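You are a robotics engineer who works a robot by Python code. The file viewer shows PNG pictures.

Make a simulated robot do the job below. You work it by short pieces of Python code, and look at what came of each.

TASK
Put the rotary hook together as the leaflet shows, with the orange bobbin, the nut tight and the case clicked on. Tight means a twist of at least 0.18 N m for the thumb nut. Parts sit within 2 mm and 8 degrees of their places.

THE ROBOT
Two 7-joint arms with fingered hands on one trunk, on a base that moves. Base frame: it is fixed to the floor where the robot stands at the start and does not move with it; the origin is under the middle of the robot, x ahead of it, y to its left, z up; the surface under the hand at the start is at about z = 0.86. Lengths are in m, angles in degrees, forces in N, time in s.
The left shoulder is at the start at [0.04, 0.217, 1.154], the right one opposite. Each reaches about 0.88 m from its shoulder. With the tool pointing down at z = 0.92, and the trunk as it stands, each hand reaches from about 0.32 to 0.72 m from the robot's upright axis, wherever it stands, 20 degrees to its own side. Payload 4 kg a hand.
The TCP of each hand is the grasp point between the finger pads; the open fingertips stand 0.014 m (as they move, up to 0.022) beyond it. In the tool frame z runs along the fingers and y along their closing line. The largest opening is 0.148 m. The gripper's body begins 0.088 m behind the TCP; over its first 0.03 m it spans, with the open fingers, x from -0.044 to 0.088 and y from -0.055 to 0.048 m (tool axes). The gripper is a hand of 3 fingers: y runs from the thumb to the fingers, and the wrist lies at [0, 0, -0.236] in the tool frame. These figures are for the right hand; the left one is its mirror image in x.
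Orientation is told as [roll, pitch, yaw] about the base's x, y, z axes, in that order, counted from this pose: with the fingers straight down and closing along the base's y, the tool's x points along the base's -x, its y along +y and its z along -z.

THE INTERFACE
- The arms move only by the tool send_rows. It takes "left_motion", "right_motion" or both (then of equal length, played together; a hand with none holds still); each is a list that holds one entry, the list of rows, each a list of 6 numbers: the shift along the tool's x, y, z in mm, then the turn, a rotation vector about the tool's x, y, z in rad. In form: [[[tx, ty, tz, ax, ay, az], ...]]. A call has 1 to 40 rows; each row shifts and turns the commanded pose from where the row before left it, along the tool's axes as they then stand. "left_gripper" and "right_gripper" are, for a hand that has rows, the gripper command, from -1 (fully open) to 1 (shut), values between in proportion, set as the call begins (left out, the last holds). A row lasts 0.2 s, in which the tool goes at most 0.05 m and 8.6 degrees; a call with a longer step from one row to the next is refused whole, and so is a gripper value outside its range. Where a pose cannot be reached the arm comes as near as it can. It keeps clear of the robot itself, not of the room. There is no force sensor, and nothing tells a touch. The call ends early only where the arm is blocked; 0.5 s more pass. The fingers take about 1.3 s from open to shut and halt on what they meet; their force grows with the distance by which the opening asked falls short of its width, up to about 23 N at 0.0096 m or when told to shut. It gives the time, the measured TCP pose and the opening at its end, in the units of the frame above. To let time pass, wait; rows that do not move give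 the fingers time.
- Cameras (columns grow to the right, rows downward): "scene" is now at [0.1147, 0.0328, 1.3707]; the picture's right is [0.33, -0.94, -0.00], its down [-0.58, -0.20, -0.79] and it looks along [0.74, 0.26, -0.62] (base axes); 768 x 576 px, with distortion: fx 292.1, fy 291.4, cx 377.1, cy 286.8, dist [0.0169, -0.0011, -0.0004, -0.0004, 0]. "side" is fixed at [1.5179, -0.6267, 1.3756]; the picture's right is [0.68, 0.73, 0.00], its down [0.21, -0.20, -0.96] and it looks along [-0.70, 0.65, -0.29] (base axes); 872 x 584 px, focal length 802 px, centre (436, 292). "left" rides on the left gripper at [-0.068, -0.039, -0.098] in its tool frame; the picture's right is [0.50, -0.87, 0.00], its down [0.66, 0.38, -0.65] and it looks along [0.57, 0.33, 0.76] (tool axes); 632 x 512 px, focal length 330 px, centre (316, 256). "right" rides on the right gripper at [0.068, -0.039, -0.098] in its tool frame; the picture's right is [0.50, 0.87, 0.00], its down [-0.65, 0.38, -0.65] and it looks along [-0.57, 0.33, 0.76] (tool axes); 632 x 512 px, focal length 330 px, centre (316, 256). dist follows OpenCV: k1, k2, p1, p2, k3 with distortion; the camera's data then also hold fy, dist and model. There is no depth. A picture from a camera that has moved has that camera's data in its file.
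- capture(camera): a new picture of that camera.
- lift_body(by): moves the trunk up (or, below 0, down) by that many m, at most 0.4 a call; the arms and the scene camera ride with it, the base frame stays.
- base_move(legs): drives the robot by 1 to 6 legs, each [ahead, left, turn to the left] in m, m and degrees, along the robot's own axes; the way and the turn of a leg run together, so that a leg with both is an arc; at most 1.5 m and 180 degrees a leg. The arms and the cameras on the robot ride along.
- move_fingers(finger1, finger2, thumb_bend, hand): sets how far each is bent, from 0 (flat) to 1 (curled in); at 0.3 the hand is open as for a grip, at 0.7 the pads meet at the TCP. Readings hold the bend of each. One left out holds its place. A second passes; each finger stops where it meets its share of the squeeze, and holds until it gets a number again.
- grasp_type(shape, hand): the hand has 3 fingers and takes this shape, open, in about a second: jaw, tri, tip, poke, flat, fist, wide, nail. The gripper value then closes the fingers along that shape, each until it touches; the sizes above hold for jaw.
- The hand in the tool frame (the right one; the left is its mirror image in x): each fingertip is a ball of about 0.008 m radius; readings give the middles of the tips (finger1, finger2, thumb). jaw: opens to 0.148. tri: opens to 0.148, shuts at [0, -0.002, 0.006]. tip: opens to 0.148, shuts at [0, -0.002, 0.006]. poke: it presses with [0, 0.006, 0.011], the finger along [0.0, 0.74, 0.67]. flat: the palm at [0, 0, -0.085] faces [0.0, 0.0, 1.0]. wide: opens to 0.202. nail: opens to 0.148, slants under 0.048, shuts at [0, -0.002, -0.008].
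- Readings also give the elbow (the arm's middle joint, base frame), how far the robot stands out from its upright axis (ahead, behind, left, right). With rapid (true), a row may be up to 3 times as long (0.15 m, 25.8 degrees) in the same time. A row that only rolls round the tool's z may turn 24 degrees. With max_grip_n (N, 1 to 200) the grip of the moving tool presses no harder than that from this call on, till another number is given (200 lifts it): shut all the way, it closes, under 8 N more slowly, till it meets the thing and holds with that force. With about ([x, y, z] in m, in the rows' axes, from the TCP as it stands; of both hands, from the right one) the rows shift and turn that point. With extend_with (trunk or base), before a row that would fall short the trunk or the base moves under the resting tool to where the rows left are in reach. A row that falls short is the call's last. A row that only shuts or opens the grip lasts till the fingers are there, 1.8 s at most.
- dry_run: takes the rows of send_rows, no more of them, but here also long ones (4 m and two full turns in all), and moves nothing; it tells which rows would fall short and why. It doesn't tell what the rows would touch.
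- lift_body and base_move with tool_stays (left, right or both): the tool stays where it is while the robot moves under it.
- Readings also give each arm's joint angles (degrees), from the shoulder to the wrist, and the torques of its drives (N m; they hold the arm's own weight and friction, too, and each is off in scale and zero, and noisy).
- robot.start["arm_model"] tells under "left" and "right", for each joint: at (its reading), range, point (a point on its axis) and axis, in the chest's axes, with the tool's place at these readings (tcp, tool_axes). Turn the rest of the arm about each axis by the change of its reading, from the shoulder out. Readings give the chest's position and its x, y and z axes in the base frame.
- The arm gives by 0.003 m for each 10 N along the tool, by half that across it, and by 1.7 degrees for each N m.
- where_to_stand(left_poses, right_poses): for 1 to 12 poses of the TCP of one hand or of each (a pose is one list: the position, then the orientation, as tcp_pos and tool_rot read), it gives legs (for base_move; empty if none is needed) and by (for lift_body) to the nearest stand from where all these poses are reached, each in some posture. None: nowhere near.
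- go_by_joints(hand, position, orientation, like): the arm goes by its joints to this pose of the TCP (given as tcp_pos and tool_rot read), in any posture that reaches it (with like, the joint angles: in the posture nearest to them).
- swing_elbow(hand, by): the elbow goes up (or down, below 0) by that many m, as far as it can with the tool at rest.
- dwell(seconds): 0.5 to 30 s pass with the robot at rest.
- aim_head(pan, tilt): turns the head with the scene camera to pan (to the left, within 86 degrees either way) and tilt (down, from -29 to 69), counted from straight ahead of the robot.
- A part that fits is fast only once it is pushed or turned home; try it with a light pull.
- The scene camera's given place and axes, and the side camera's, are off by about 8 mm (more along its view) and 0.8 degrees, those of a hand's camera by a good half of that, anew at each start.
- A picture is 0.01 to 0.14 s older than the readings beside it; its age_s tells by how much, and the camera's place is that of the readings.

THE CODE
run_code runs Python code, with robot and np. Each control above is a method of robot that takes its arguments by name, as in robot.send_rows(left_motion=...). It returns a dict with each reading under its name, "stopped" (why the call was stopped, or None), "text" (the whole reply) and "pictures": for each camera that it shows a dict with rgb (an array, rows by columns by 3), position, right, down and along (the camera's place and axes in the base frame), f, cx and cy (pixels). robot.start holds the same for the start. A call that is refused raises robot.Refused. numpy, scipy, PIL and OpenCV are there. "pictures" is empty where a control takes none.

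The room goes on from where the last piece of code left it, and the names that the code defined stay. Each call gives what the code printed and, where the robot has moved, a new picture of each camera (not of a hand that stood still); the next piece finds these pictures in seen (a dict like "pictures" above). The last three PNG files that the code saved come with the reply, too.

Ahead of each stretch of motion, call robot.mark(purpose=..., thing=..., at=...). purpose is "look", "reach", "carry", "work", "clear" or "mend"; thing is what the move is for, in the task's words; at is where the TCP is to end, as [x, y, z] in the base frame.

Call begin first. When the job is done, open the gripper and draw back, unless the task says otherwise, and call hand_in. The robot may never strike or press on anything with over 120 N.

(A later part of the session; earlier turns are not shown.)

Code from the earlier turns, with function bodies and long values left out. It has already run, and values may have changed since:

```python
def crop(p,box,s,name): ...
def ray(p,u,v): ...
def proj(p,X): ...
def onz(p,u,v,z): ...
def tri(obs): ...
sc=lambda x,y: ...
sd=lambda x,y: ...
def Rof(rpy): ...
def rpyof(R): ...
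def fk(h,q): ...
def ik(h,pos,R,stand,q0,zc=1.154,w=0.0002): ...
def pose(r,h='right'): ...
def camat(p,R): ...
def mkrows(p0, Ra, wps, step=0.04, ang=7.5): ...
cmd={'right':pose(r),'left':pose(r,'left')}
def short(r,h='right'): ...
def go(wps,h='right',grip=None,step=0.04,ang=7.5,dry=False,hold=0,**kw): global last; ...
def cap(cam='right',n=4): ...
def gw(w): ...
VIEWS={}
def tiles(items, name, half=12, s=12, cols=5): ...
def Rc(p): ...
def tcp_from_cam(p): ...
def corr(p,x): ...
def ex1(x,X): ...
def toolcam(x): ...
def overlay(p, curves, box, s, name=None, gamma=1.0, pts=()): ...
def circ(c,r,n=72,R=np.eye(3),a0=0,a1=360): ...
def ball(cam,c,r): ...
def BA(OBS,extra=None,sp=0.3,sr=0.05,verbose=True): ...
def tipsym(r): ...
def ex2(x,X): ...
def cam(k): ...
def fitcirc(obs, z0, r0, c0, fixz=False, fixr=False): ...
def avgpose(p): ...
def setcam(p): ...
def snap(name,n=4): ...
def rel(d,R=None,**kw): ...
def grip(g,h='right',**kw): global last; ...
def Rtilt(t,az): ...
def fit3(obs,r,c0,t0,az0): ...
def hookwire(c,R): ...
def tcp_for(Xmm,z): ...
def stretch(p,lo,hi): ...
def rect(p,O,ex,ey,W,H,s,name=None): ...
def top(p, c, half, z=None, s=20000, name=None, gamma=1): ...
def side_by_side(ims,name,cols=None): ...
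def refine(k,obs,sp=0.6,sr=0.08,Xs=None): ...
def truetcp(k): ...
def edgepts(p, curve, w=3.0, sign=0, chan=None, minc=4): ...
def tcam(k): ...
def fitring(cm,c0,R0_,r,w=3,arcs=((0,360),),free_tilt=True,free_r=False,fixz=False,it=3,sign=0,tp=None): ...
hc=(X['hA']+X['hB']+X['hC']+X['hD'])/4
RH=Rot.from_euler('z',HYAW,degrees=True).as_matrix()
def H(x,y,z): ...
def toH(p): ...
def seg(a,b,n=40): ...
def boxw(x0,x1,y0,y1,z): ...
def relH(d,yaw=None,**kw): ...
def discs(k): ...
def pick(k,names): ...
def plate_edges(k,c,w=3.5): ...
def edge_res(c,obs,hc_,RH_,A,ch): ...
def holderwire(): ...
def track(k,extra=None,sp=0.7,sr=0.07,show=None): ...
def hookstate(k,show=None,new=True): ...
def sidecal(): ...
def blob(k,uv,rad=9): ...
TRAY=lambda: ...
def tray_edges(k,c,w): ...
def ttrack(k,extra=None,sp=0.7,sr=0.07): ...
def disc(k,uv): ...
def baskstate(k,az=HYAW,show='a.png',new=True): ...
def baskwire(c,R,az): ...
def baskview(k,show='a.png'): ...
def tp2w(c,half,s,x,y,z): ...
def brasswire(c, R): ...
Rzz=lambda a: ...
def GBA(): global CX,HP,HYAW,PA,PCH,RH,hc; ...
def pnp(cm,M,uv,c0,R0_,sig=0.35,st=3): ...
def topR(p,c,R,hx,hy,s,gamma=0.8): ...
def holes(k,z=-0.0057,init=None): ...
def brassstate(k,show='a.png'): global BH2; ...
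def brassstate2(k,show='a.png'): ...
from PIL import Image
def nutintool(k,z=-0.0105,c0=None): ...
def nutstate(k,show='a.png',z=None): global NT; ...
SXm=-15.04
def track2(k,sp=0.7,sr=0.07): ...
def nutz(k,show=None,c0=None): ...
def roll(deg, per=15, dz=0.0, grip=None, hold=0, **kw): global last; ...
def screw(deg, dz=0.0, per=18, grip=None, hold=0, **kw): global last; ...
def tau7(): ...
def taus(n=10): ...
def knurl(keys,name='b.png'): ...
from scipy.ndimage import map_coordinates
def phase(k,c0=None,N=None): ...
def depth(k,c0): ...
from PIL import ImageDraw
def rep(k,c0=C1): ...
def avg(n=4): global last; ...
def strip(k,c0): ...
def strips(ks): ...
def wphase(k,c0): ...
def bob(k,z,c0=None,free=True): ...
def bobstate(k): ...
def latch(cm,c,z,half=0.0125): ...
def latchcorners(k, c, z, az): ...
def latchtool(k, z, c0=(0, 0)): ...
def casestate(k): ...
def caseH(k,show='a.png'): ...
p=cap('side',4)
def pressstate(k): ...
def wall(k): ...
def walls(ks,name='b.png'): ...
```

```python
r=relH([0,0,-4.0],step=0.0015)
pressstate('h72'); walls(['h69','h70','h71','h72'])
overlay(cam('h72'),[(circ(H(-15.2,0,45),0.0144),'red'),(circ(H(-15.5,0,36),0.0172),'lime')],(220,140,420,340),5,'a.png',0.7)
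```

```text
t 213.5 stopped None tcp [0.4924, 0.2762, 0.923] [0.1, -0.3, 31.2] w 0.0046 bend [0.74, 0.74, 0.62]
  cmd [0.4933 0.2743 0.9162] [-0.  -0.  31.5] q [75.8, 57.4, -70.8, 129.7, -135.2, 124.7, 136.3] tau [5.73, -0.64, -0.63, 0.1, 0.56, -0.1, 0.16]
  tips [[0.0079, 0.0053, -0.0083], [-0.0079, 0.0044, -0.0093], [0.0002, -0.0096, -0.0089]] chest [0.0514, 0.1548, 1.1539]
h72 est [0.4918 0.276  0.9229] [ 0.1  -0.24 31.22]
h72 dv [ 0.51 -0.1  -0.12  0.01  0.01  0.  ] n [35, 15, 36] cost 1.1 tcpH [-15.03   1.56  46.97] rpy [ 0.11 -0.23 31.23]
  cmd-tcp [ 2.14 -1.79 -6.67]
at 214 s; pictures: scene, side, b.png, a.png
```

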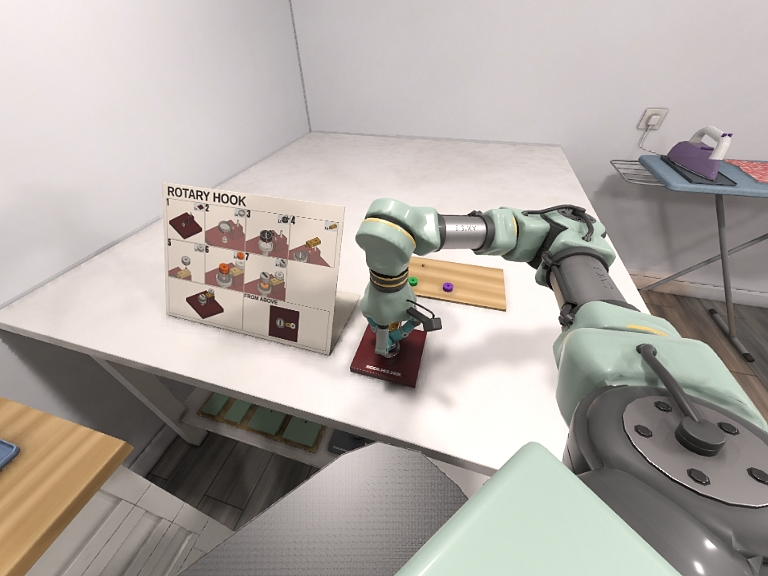

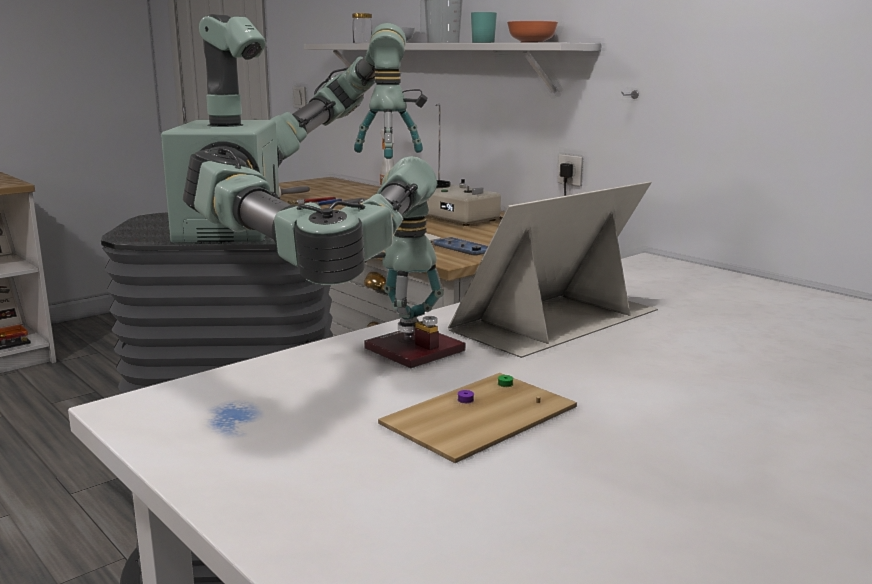

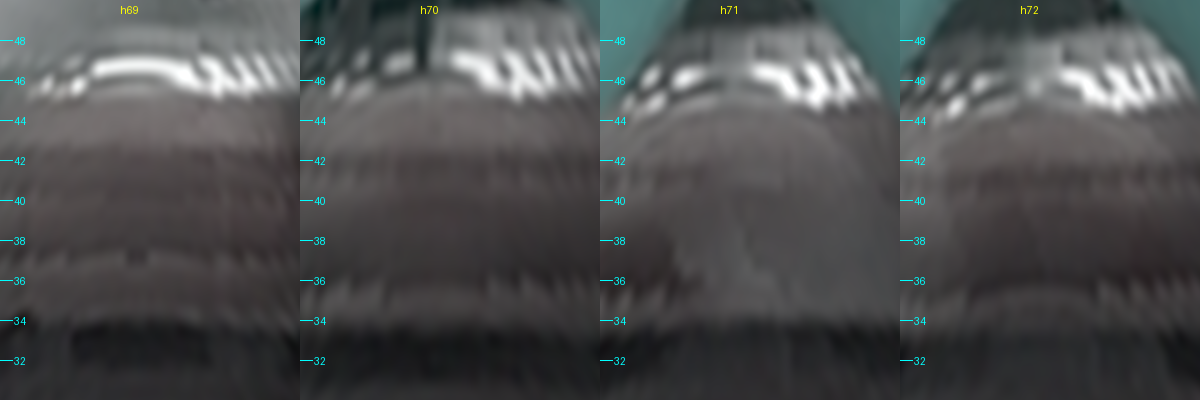

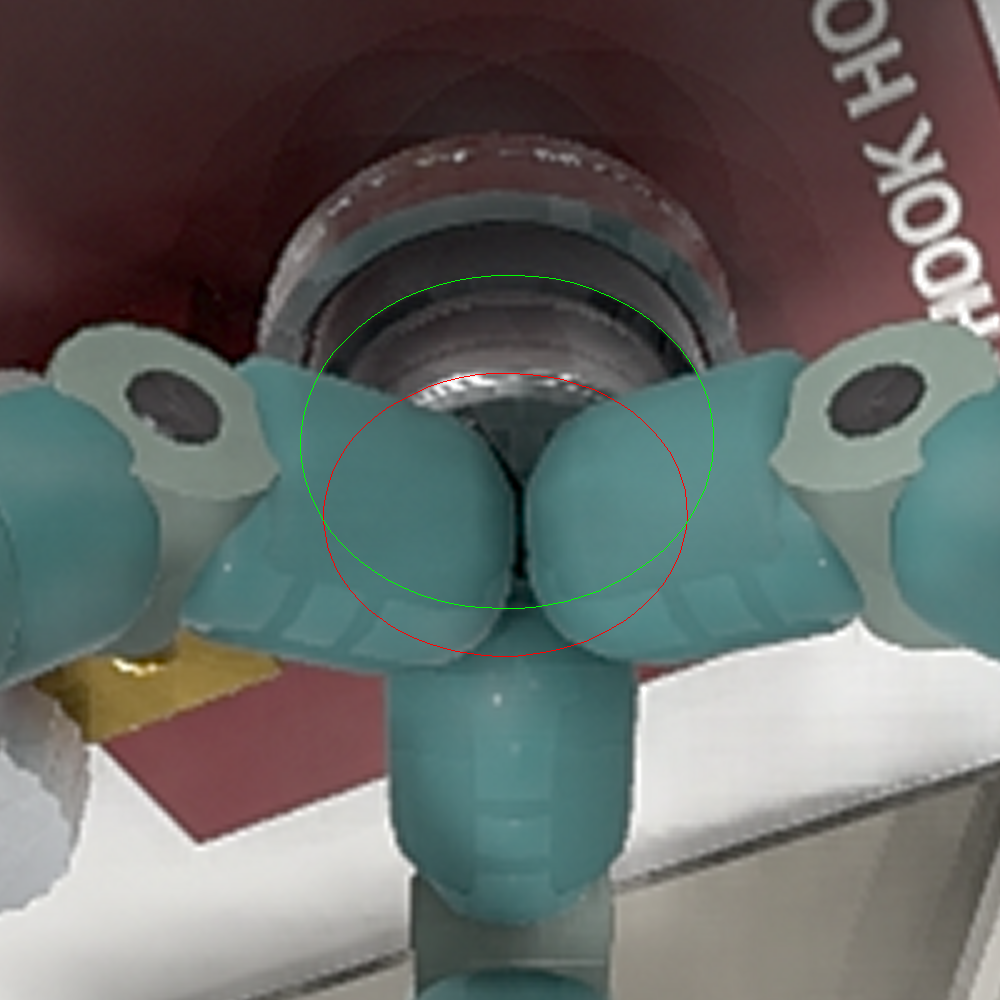

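```python
r=relH([0,0,12.5],step=0.005)
r=grip(gw(0.035))
x=caseH('h73'); walls(['h69','h70','h72','h73'])
```

```text
t 214.8 stopped None tcp [0.4904, 0.2742, 0.9281] [0.0, 0.3, 31.3] w 0.0025 bend [0.74, 0.72, 0.63]
  cmd [0.4933 0.2743 0.9287] [-0.  -0.  31.5] q [76.6, 57.4, -70.6, 129.8, -134.5, 125.6, 136.0] tau [11.13, 0.32, 3.44, -0.3, 0.13, -0.14, 0.09]
  tips [[0.0079, 0.0053, -0.0083], [-0.0102, 0.0063, -0.0073], [-0.0002, -0.0118, -0.0052]] chest [0.0525, 0.1549, 1.1538]
t 215.7 stopped None tcp [0.4905, 0.2739, 0.9279] [0.0, 0.2, 31.3] w 0.0341 bend [0.65, 0.66, 0.54]
  cmd [0.4933 0.2743 0.9287] [-0.  -0.  31.5] q [76.6, 57.4, -70.6, 129.9, -134.5, 125.6, 136.0] tau [11.26, 1.14, 3.38, -0.39, 0.17, -0.09, 0.12]
  tips [[0.0218, 0.0122, -0.0082], [-0.0222, 0.0119, -0.0085], [-0.0001, -0.0261, -0.0078]] chest [0.0526, 0.1549, 1.1538]
h73 est [0.4903 0.2741 0.9282] [ 0.02  0.2  31.3 ]
h73 dv [-0.13  0.19  0.86 -0.01  0.   -0.01] n [26, 38, 31] cost 2.0 tcpH [-15.49   0.06  51.74] rpy [ 0.02  0.19 31.32]
  latch az 90.1 size [ 6.  22.3] top on axis [-15.29  -0.    45.55] cmd-tcp [ 2.6  -0.3   1.06]
at 216 s; pictures: scene, right, side, a.png, b.png
```

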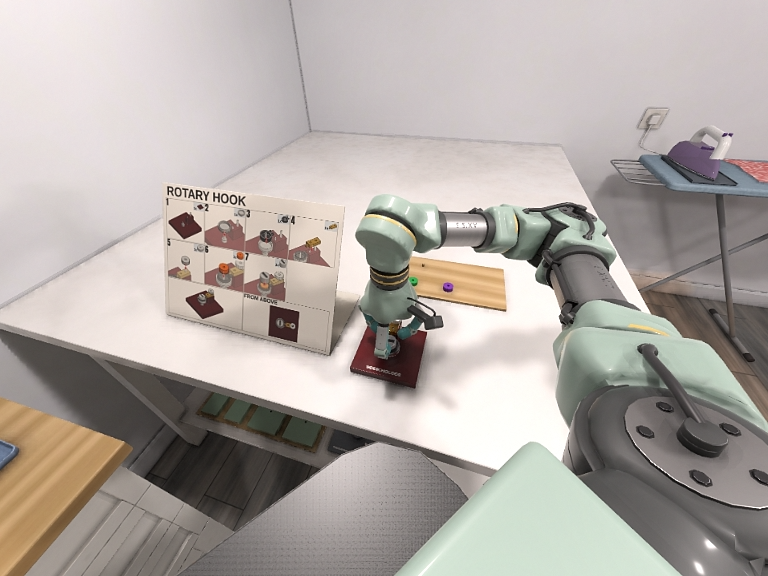

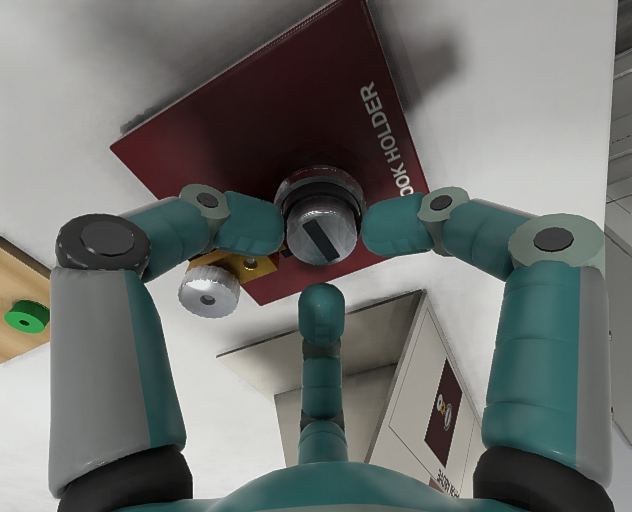

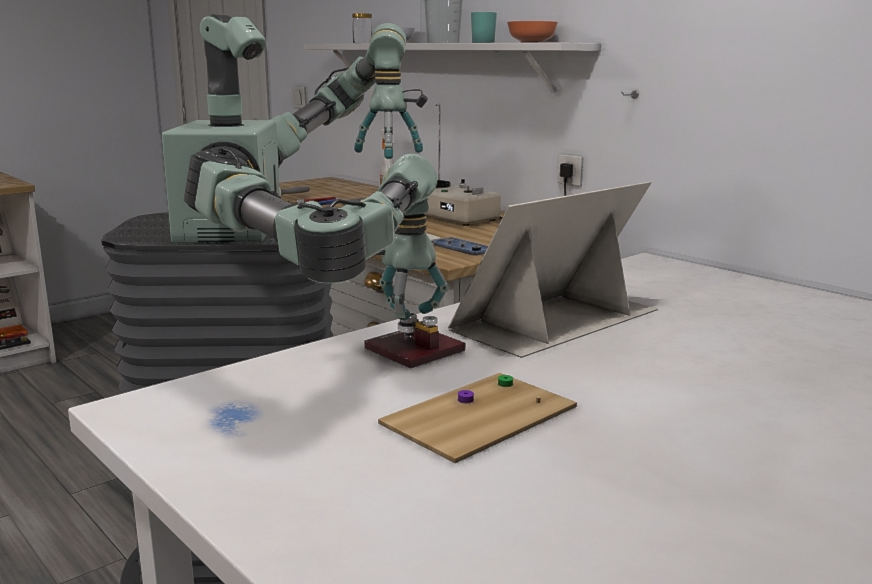

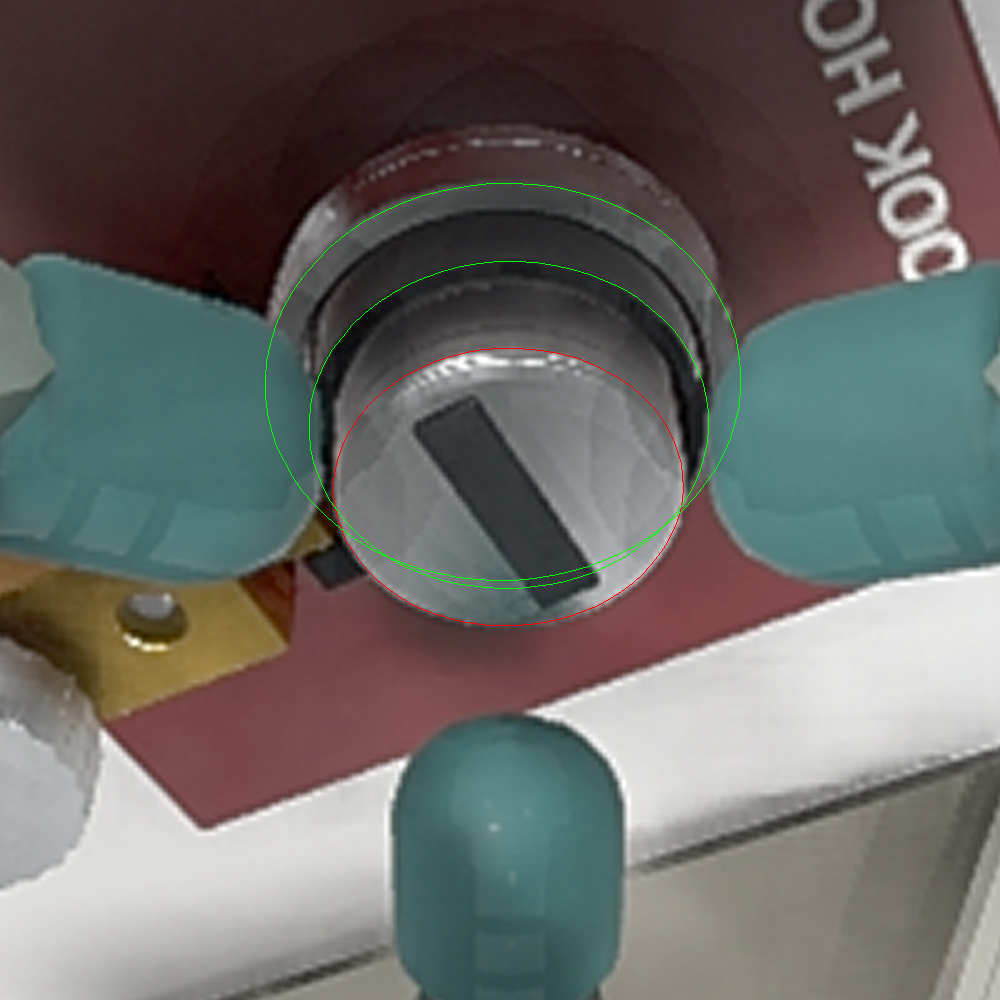

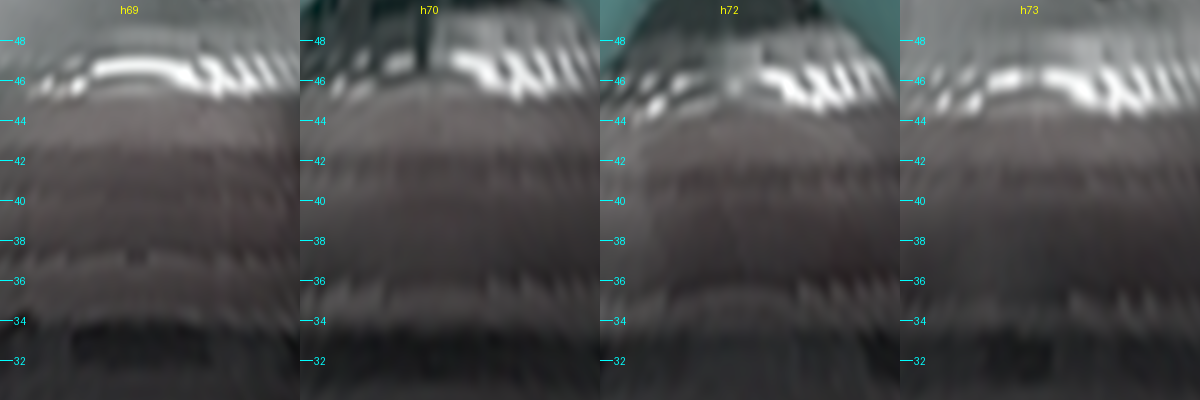

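```python
robot.mark(purpose='work',thing='case',at=[float(x) for x in H(SXm,0,39)])
r=relH([-0.2,0,-14.2],step=0.005)
x=caseH('h74')
r=grip(gw(0.020),max_grip_n=6)
if r['right_grip_width']>0.0275: r=grip(gw(0.020))
x=caseH('h75'); walls(['h73','h74','h75'])
```

```text
t 216.8 stopped None tcp [0.4899, 0.2747, 0.9142] [0.0, 0.3, 31.3] w 0.0341 bend [0.65, 0.66, 0.54]
  cmd [0.4931 0.2743 0.9145] [-0.  -0.  31.5] q [74.5, 57.5, -71.1, 130.0, -135.8, 123.9, 136.7] tau [10.64, 1.81, 3.8, 0.34, 0.08, -0.17, 0.2]
  tips [[0.0218, 0.0122, -0.0082], [-0.0222, 0.0119, -0.0085], [-0.0001, -0.0261, -0.0078]] chest [0.0526, 0.1549, 1.1538]
h74 est [0.49   0.2747 0.9144] [ 0.03  0.28 31.29]
h74 dv [-0.54 -0.58  0.66  0.02 -0.   -0.03] n [19, 50, 25] cost 2.9 tcpH [-15.76  -0.19  37.57] rpy [-0.    0.28 31.32]
  latch az 90.3 size [ 6.  22.3] top on axis [-15.27  -0.02  45.6 ] cmd-tcp [ 2.67 -0.04  1.03]
t 218.0 stopped None tcp [0.4898, 0.275, 0.9144] [0.0, 0.2, 31.3] w 0.0273 bend [0.68, 0.68, 0.56]
  cmd [0.4931 0.2743 0.9145] [-0.  -0.  31.5] q [74.5, 57.5, -71.0, 130.0, -135.8, 123.9, 136.7] tau [11.02, 0.77, 3.58, 0.28, 0.15, -0.16, 0.14]
  tips [[0.0184, 0.0096, -0.0079], [-0.019, 0.0108, -0.0082], [0.0006, -0.0212, -0.008]] chest [0.0525, 0.1549, 1.1538]
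h75 est [0.4899 0.275  0.9146] [ 0.03  0.22 31.29]
h75 dv [-0.56 -0.76  0.74  0.02 -0.01 -0.02] n [20, 46, 27] cost 3.5 tcpH [-15.86   0.04  37.56] rpy [ 0.01  0.22 31.3 ]
  latch az 91.0 size [ 6.1 22.3] top on axis [-14.94  -0.18  45.61] cmd-tcp [ 2.77 -0.27  1.04]
at 218 s; pictures: scene, right, side, a.png, b.png
```

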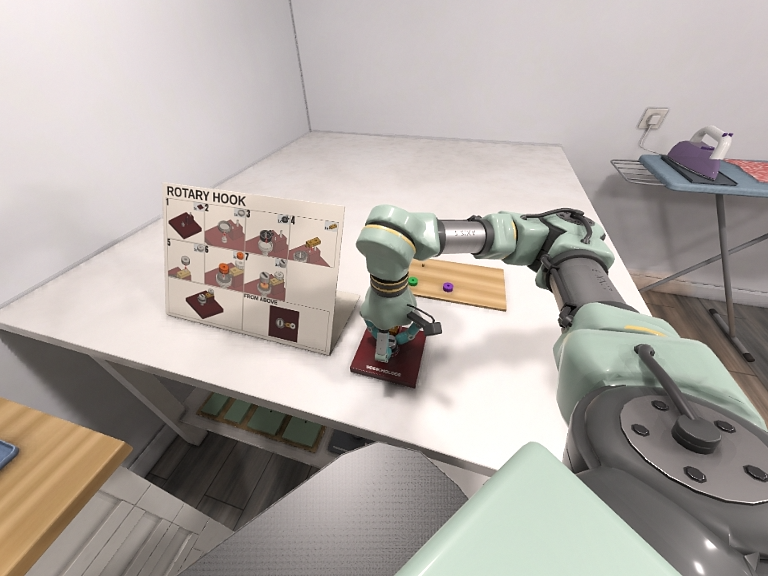

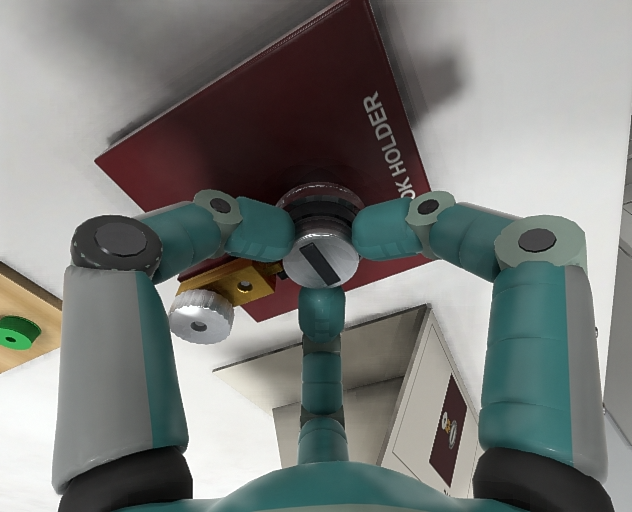

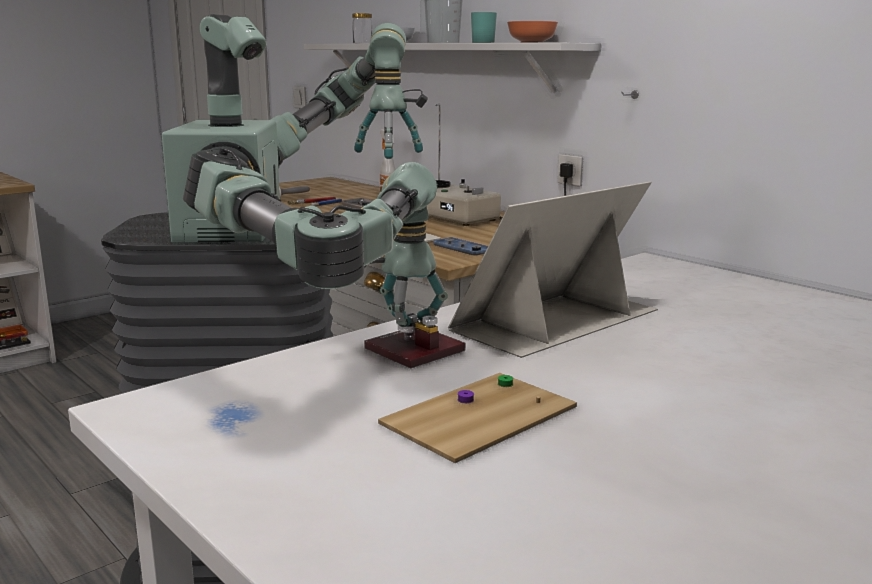

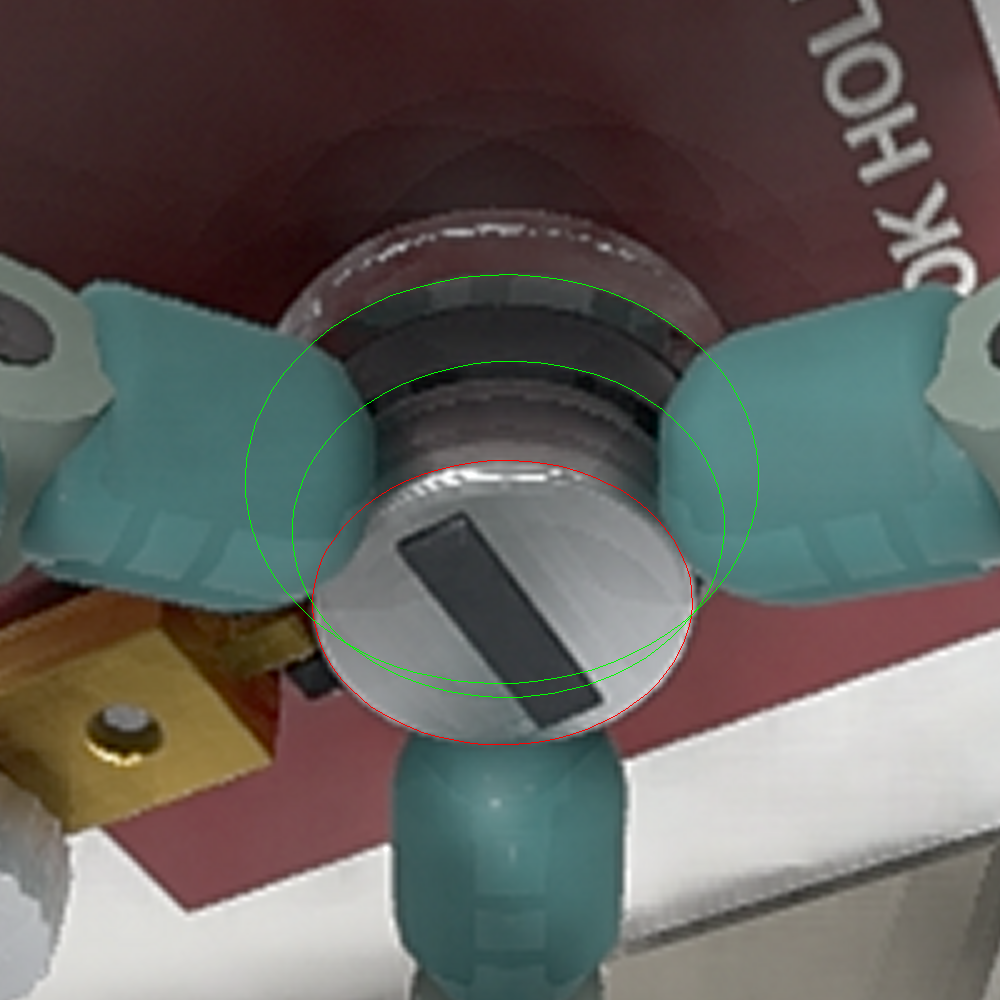

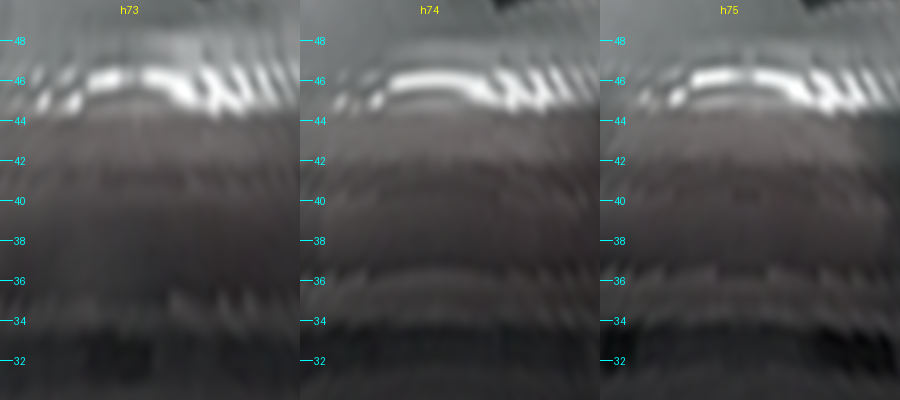

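```python
p,R=cmd['right']
r=go([(p,R),(p,R),(p+[0,0,0.0024],R,0.0012)])
x=caseH('h76'); walls(['h74','h75','h76'])
```

```text
t 219.3 stopped None tcp [0.4887, 0.2748, 0.9145] [0.0, 0.2, 31.4] w 0.0273 bend [0.68, 0.68, 0.56]
  cmd [0.4931 0.2743 0.9169] [-0.  -0.  31.5] q [74.8, 57.4, -70.9, 130.0, -135.6, 124.2, 136.7] tau [11.65, 0.9, 3.81, -0.28, 0.15, -0.01, 0.16]
  tips [[0.0184, 0.0096, -0.0079], [-0.019, 0.0108, -0.0082], [0.0006, -0.0212, -0.008]] chest [0.0526, 0.1549, 1.1538]
h76 est [0.4892 0.2751 0.9155] [ 0.    0.16 31.39]
h76 dv [-0.81  0.04  0.15  0.01 -0.02 -0.  ] n [20, 46, 28] cost 2.0 tcpH [-16.26   0.21  39.49] rpy [-0.01  0.16 31.38]
  latch az 91.3 size [ 6.1 22.2] top on axis [-15.35   0.03  47.48] cmd-tcp [ 3.17 -0.44  1.51]
at 219 s; pictures: scene, side, a.png, b.png
```

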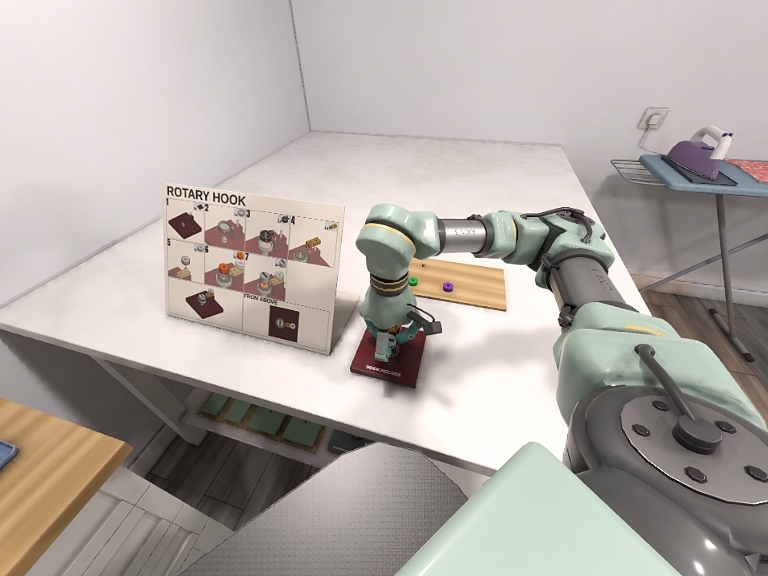

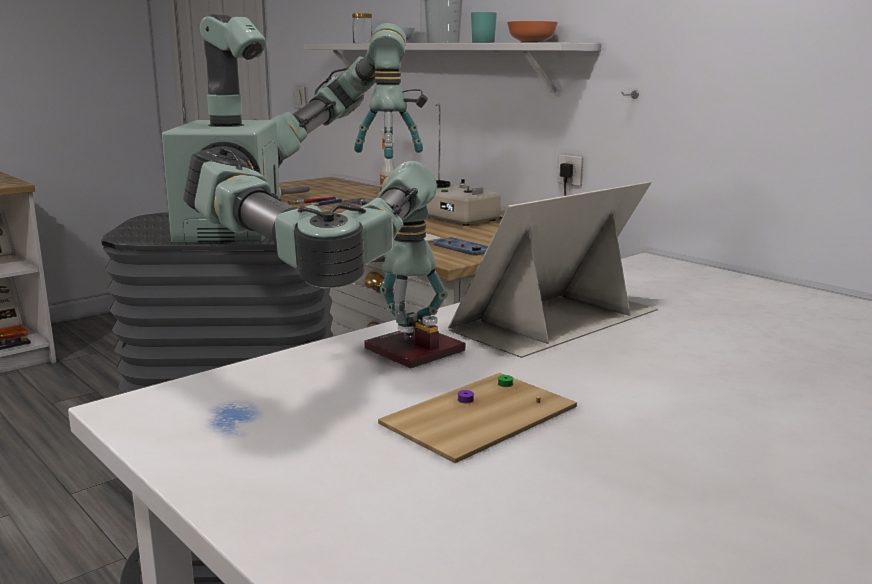

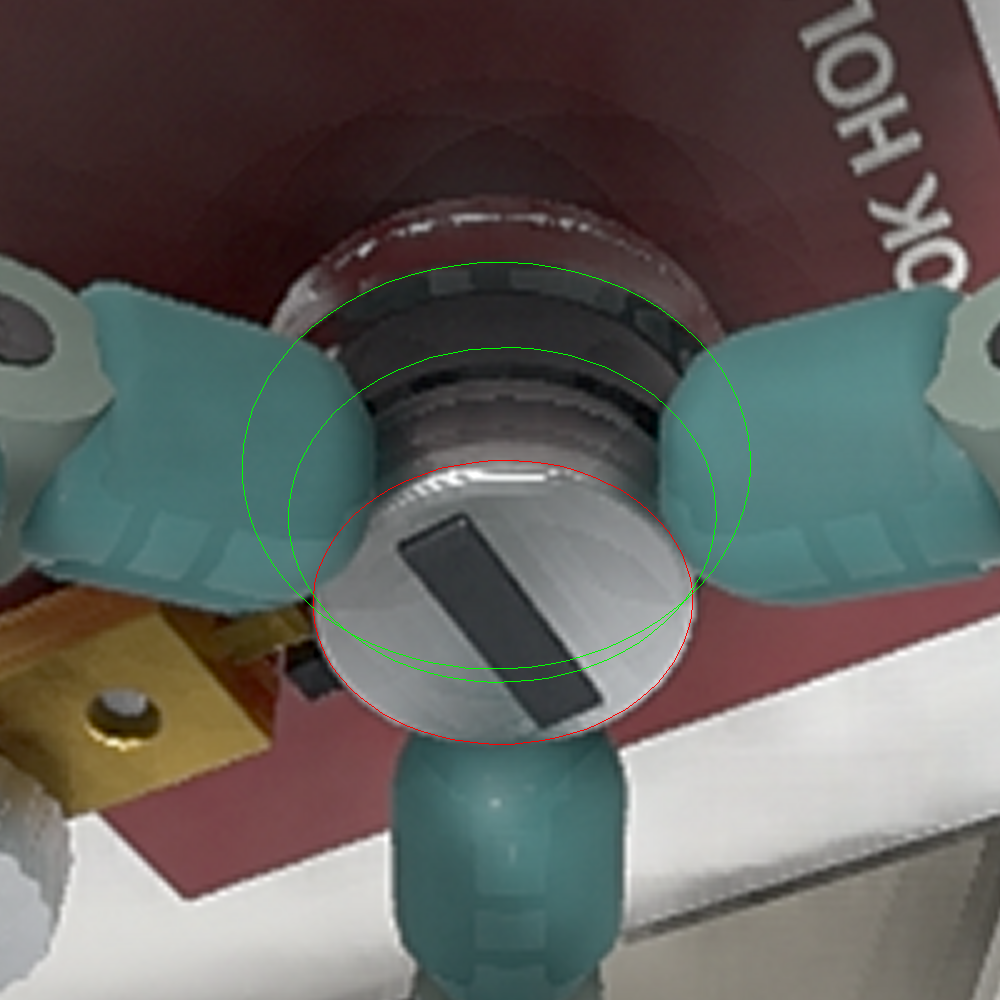

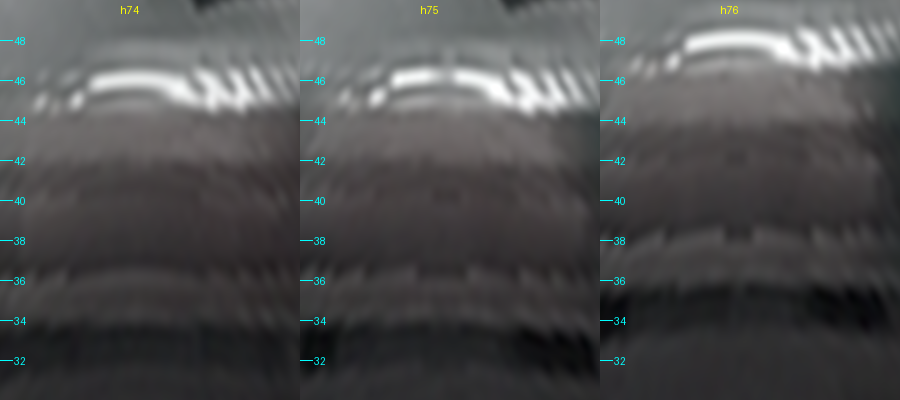

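```python
r=relH([0,0,-2.7],yaw=-1.2,step=0.0014)
robot.mark(purpose='clear',thing='case',at=[float(x) for x in H(SXm,0,80)])
r=grip(gw(0.04),max_grip_n=8)
x=caseH('h77'); walls(['h74','h76','h77'])
```

```text
t 220.0 stopped None tcp [0.4898, 0.2755, 0.913] [0.1, 0.2, 30.3] w 0.0273 bend [0.68, 0.68, 0.56]
  cmd [0.4931 0.2743 0.9142] [ 0.   0.  30.3] q [74.4, 57.4, -70.9, 129.8, -135.9, 124.1, 137.5] tau [11.16, 0.78, 3.66, 0.05, 0.11, -0.08, 0.15]
  tips [[0.0184, 0.0096, -0.0079], [-0.019, 0.0108, -0.0082], [0.0003, -0.0209, -0.0087]] chest [0.0526, 0.1549, 1.1538]
t 221.1 stopped None tcp [0.4897, 0.275, 0.9128] [0.1, 0.2, 30.3] w 0.0382 bend [0.63, 0.64, 0.52]
  cmd [0.4931 0.2743 0.9142] [ 0.   0.  30.3] q [74.4, 57.4, -70.9, 129.9, -135.9, 124.1, 137.5] tau [11.18, 1.02, 3.48, 0.28, 0.18, -0.09, 0.18]
  tips [[0.0248, 0.0148, -0.008], [-0.0231, 0.0145, -0.0074], [0.0001, -0.0282, -0.0081]] chest [0.0525, 0.1549, 1.1538]
h77 est [0.4903 0.2746 0.9132] [ 0.06  0.23 30.31]
h77 dv [-0.12  0.24  0.11  0.02  0.01 -0.04] n [19, 51, 23] cost 1.8 tcpH [-15.74   0.21  37.31] rpy [ 0.03  0.23 30.35]
  latch az 89.2 size [ 6.  22.2] top on axis [-15.15  -0.07  46.06] cmd-tcp [ 2.65 -0.44  0.99]
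at 221 s; pictures: scene, right, side, a.png, b.png
```

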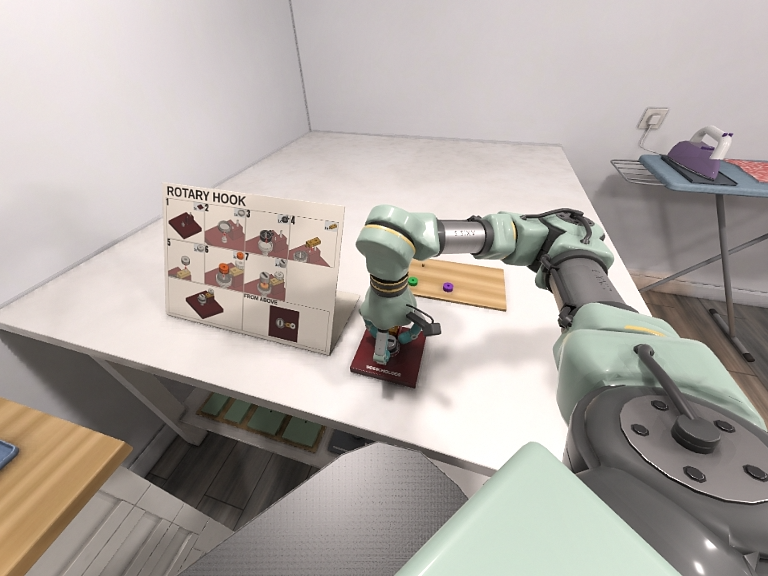

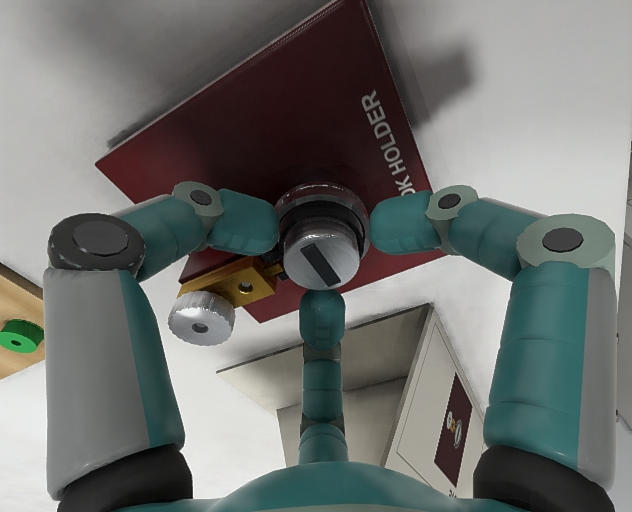

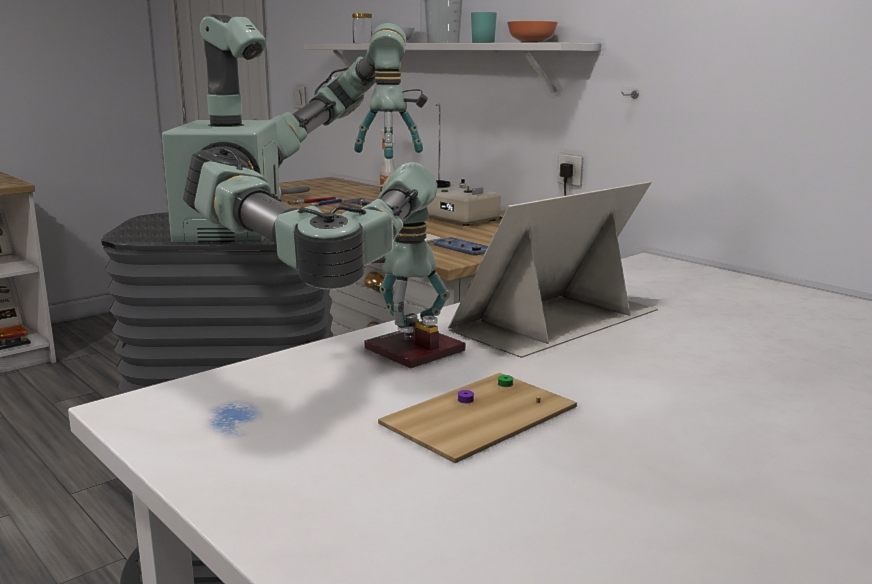

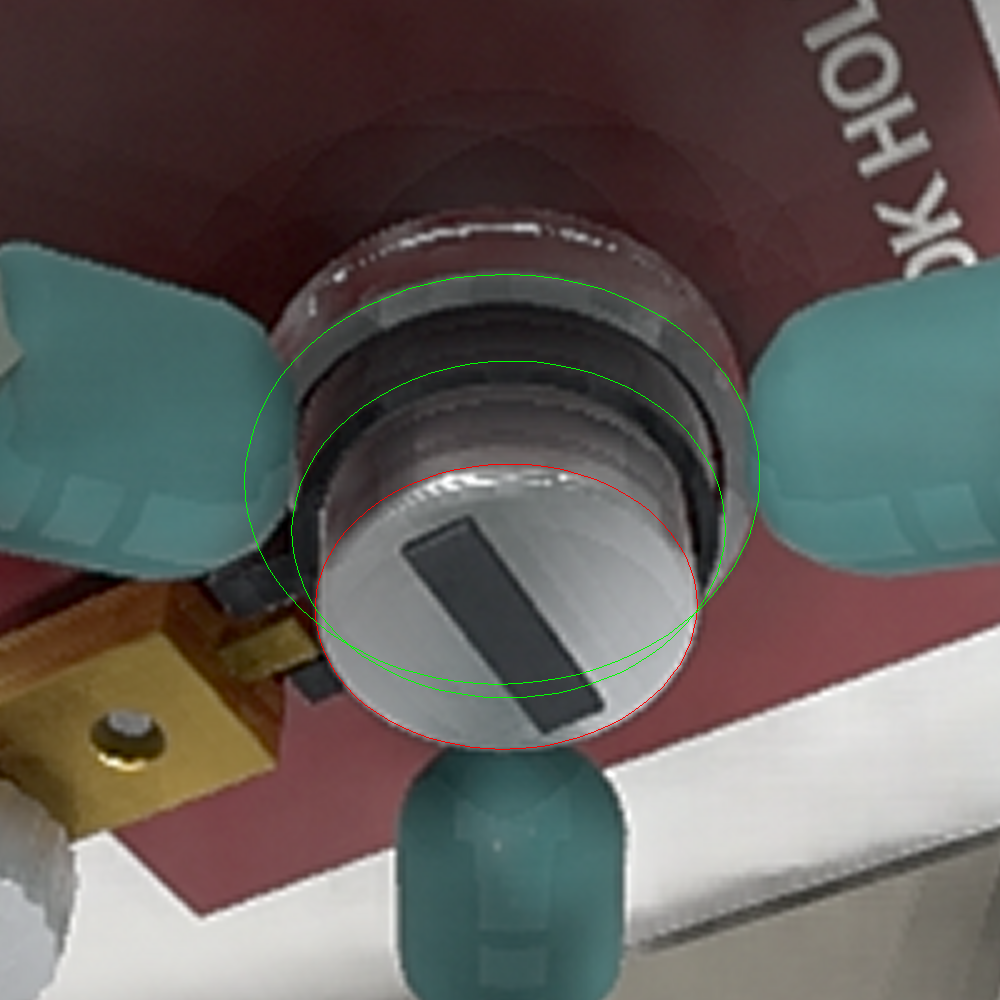

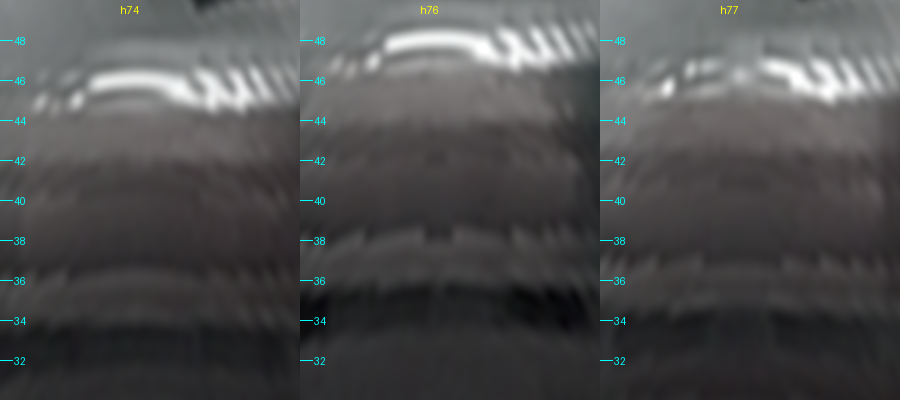

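```python
robot.mark(purpose='clear',thing='rotary hook',at=[0.50,0.20,1.03])
p,R=cmd['right']
r=go([(p+[0,0,0.03],R,0.015),(p+[0.012,-0.01,0.065],Rof([0,0,30.3]),0.018)],grip=-1,max_grip_n=200)
x=caseH('h78')
overlay(cam('h78'),holderwire()+[(circ(H(-15.3,0,44.2),0.0144),'red'),(circ(H(-15.3,0,36),0.0172),'lime'),(circ(H(-15.04,0,30),0.02113),'lime'),(circ(H(41.07,0,54.15),0.0128),'red')],(200,110,440,300),5,'a.png',0.7)
c=proj(cam('h78'),H(41.07,0,54.15))[0]; print(c)
t,Rt=truetcp('h78'); c0=Rt.T@(H(41.07,0,54.15)-t); print(wphase('h78',c0))
p=cap('side',6)
Image.fromarray(np.clip(p['rgb'],0,255).astype(np.uint8)).crop((365,295,461,365)).resize((1152,840),Image.BICUBIC).save('b.png')
```

```text
t 222.6 stopped None tcp [0.5023, 0.264, 0.9785] [0.1, 0.2, 30.3] w 0.1476 bend [0.3, 0.3, 0.3]
  cmd [0.5051 0.2643 0.9792] [ 0.   0.  30.3] q [83.9, 59.3, -68.9, 128.3, -130.3, 131.4, 131.5] tau [11.45, -0.41, 3.25, -0.6, 0.16, 0.01, 0.15]
  tips [[0.071, 0.0408, 0.0061], [-0.0704, 0.0402, 0.0062], [-0.0005, -0.0815, 0.0055]] chest [0.0525, 0.1548, 1.1538]
h78 est [0.5019 0.2646 0.9783] [ 0.06  0.24 30.3 ]
h78 dv [-0.11 -0.02  0.32  0.    0.01 -0.01] n [61, 70, 45] cost 3.0 tcpH [ -3.98  -9.6  102.15] rpy [ 0.06  0.24 30.32]
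  latch az 90.1 size [ 5.7 21.6] top on axis [-15.08  -0.07  45.88] cmd-tcp [ 3.07 -0.4   1.15]
[258.0642 237.7214]
[(12.3, 0.1), (12.8, 0.21)]
at 223 s; pictures: scene, right, side, a.png, b.png
```

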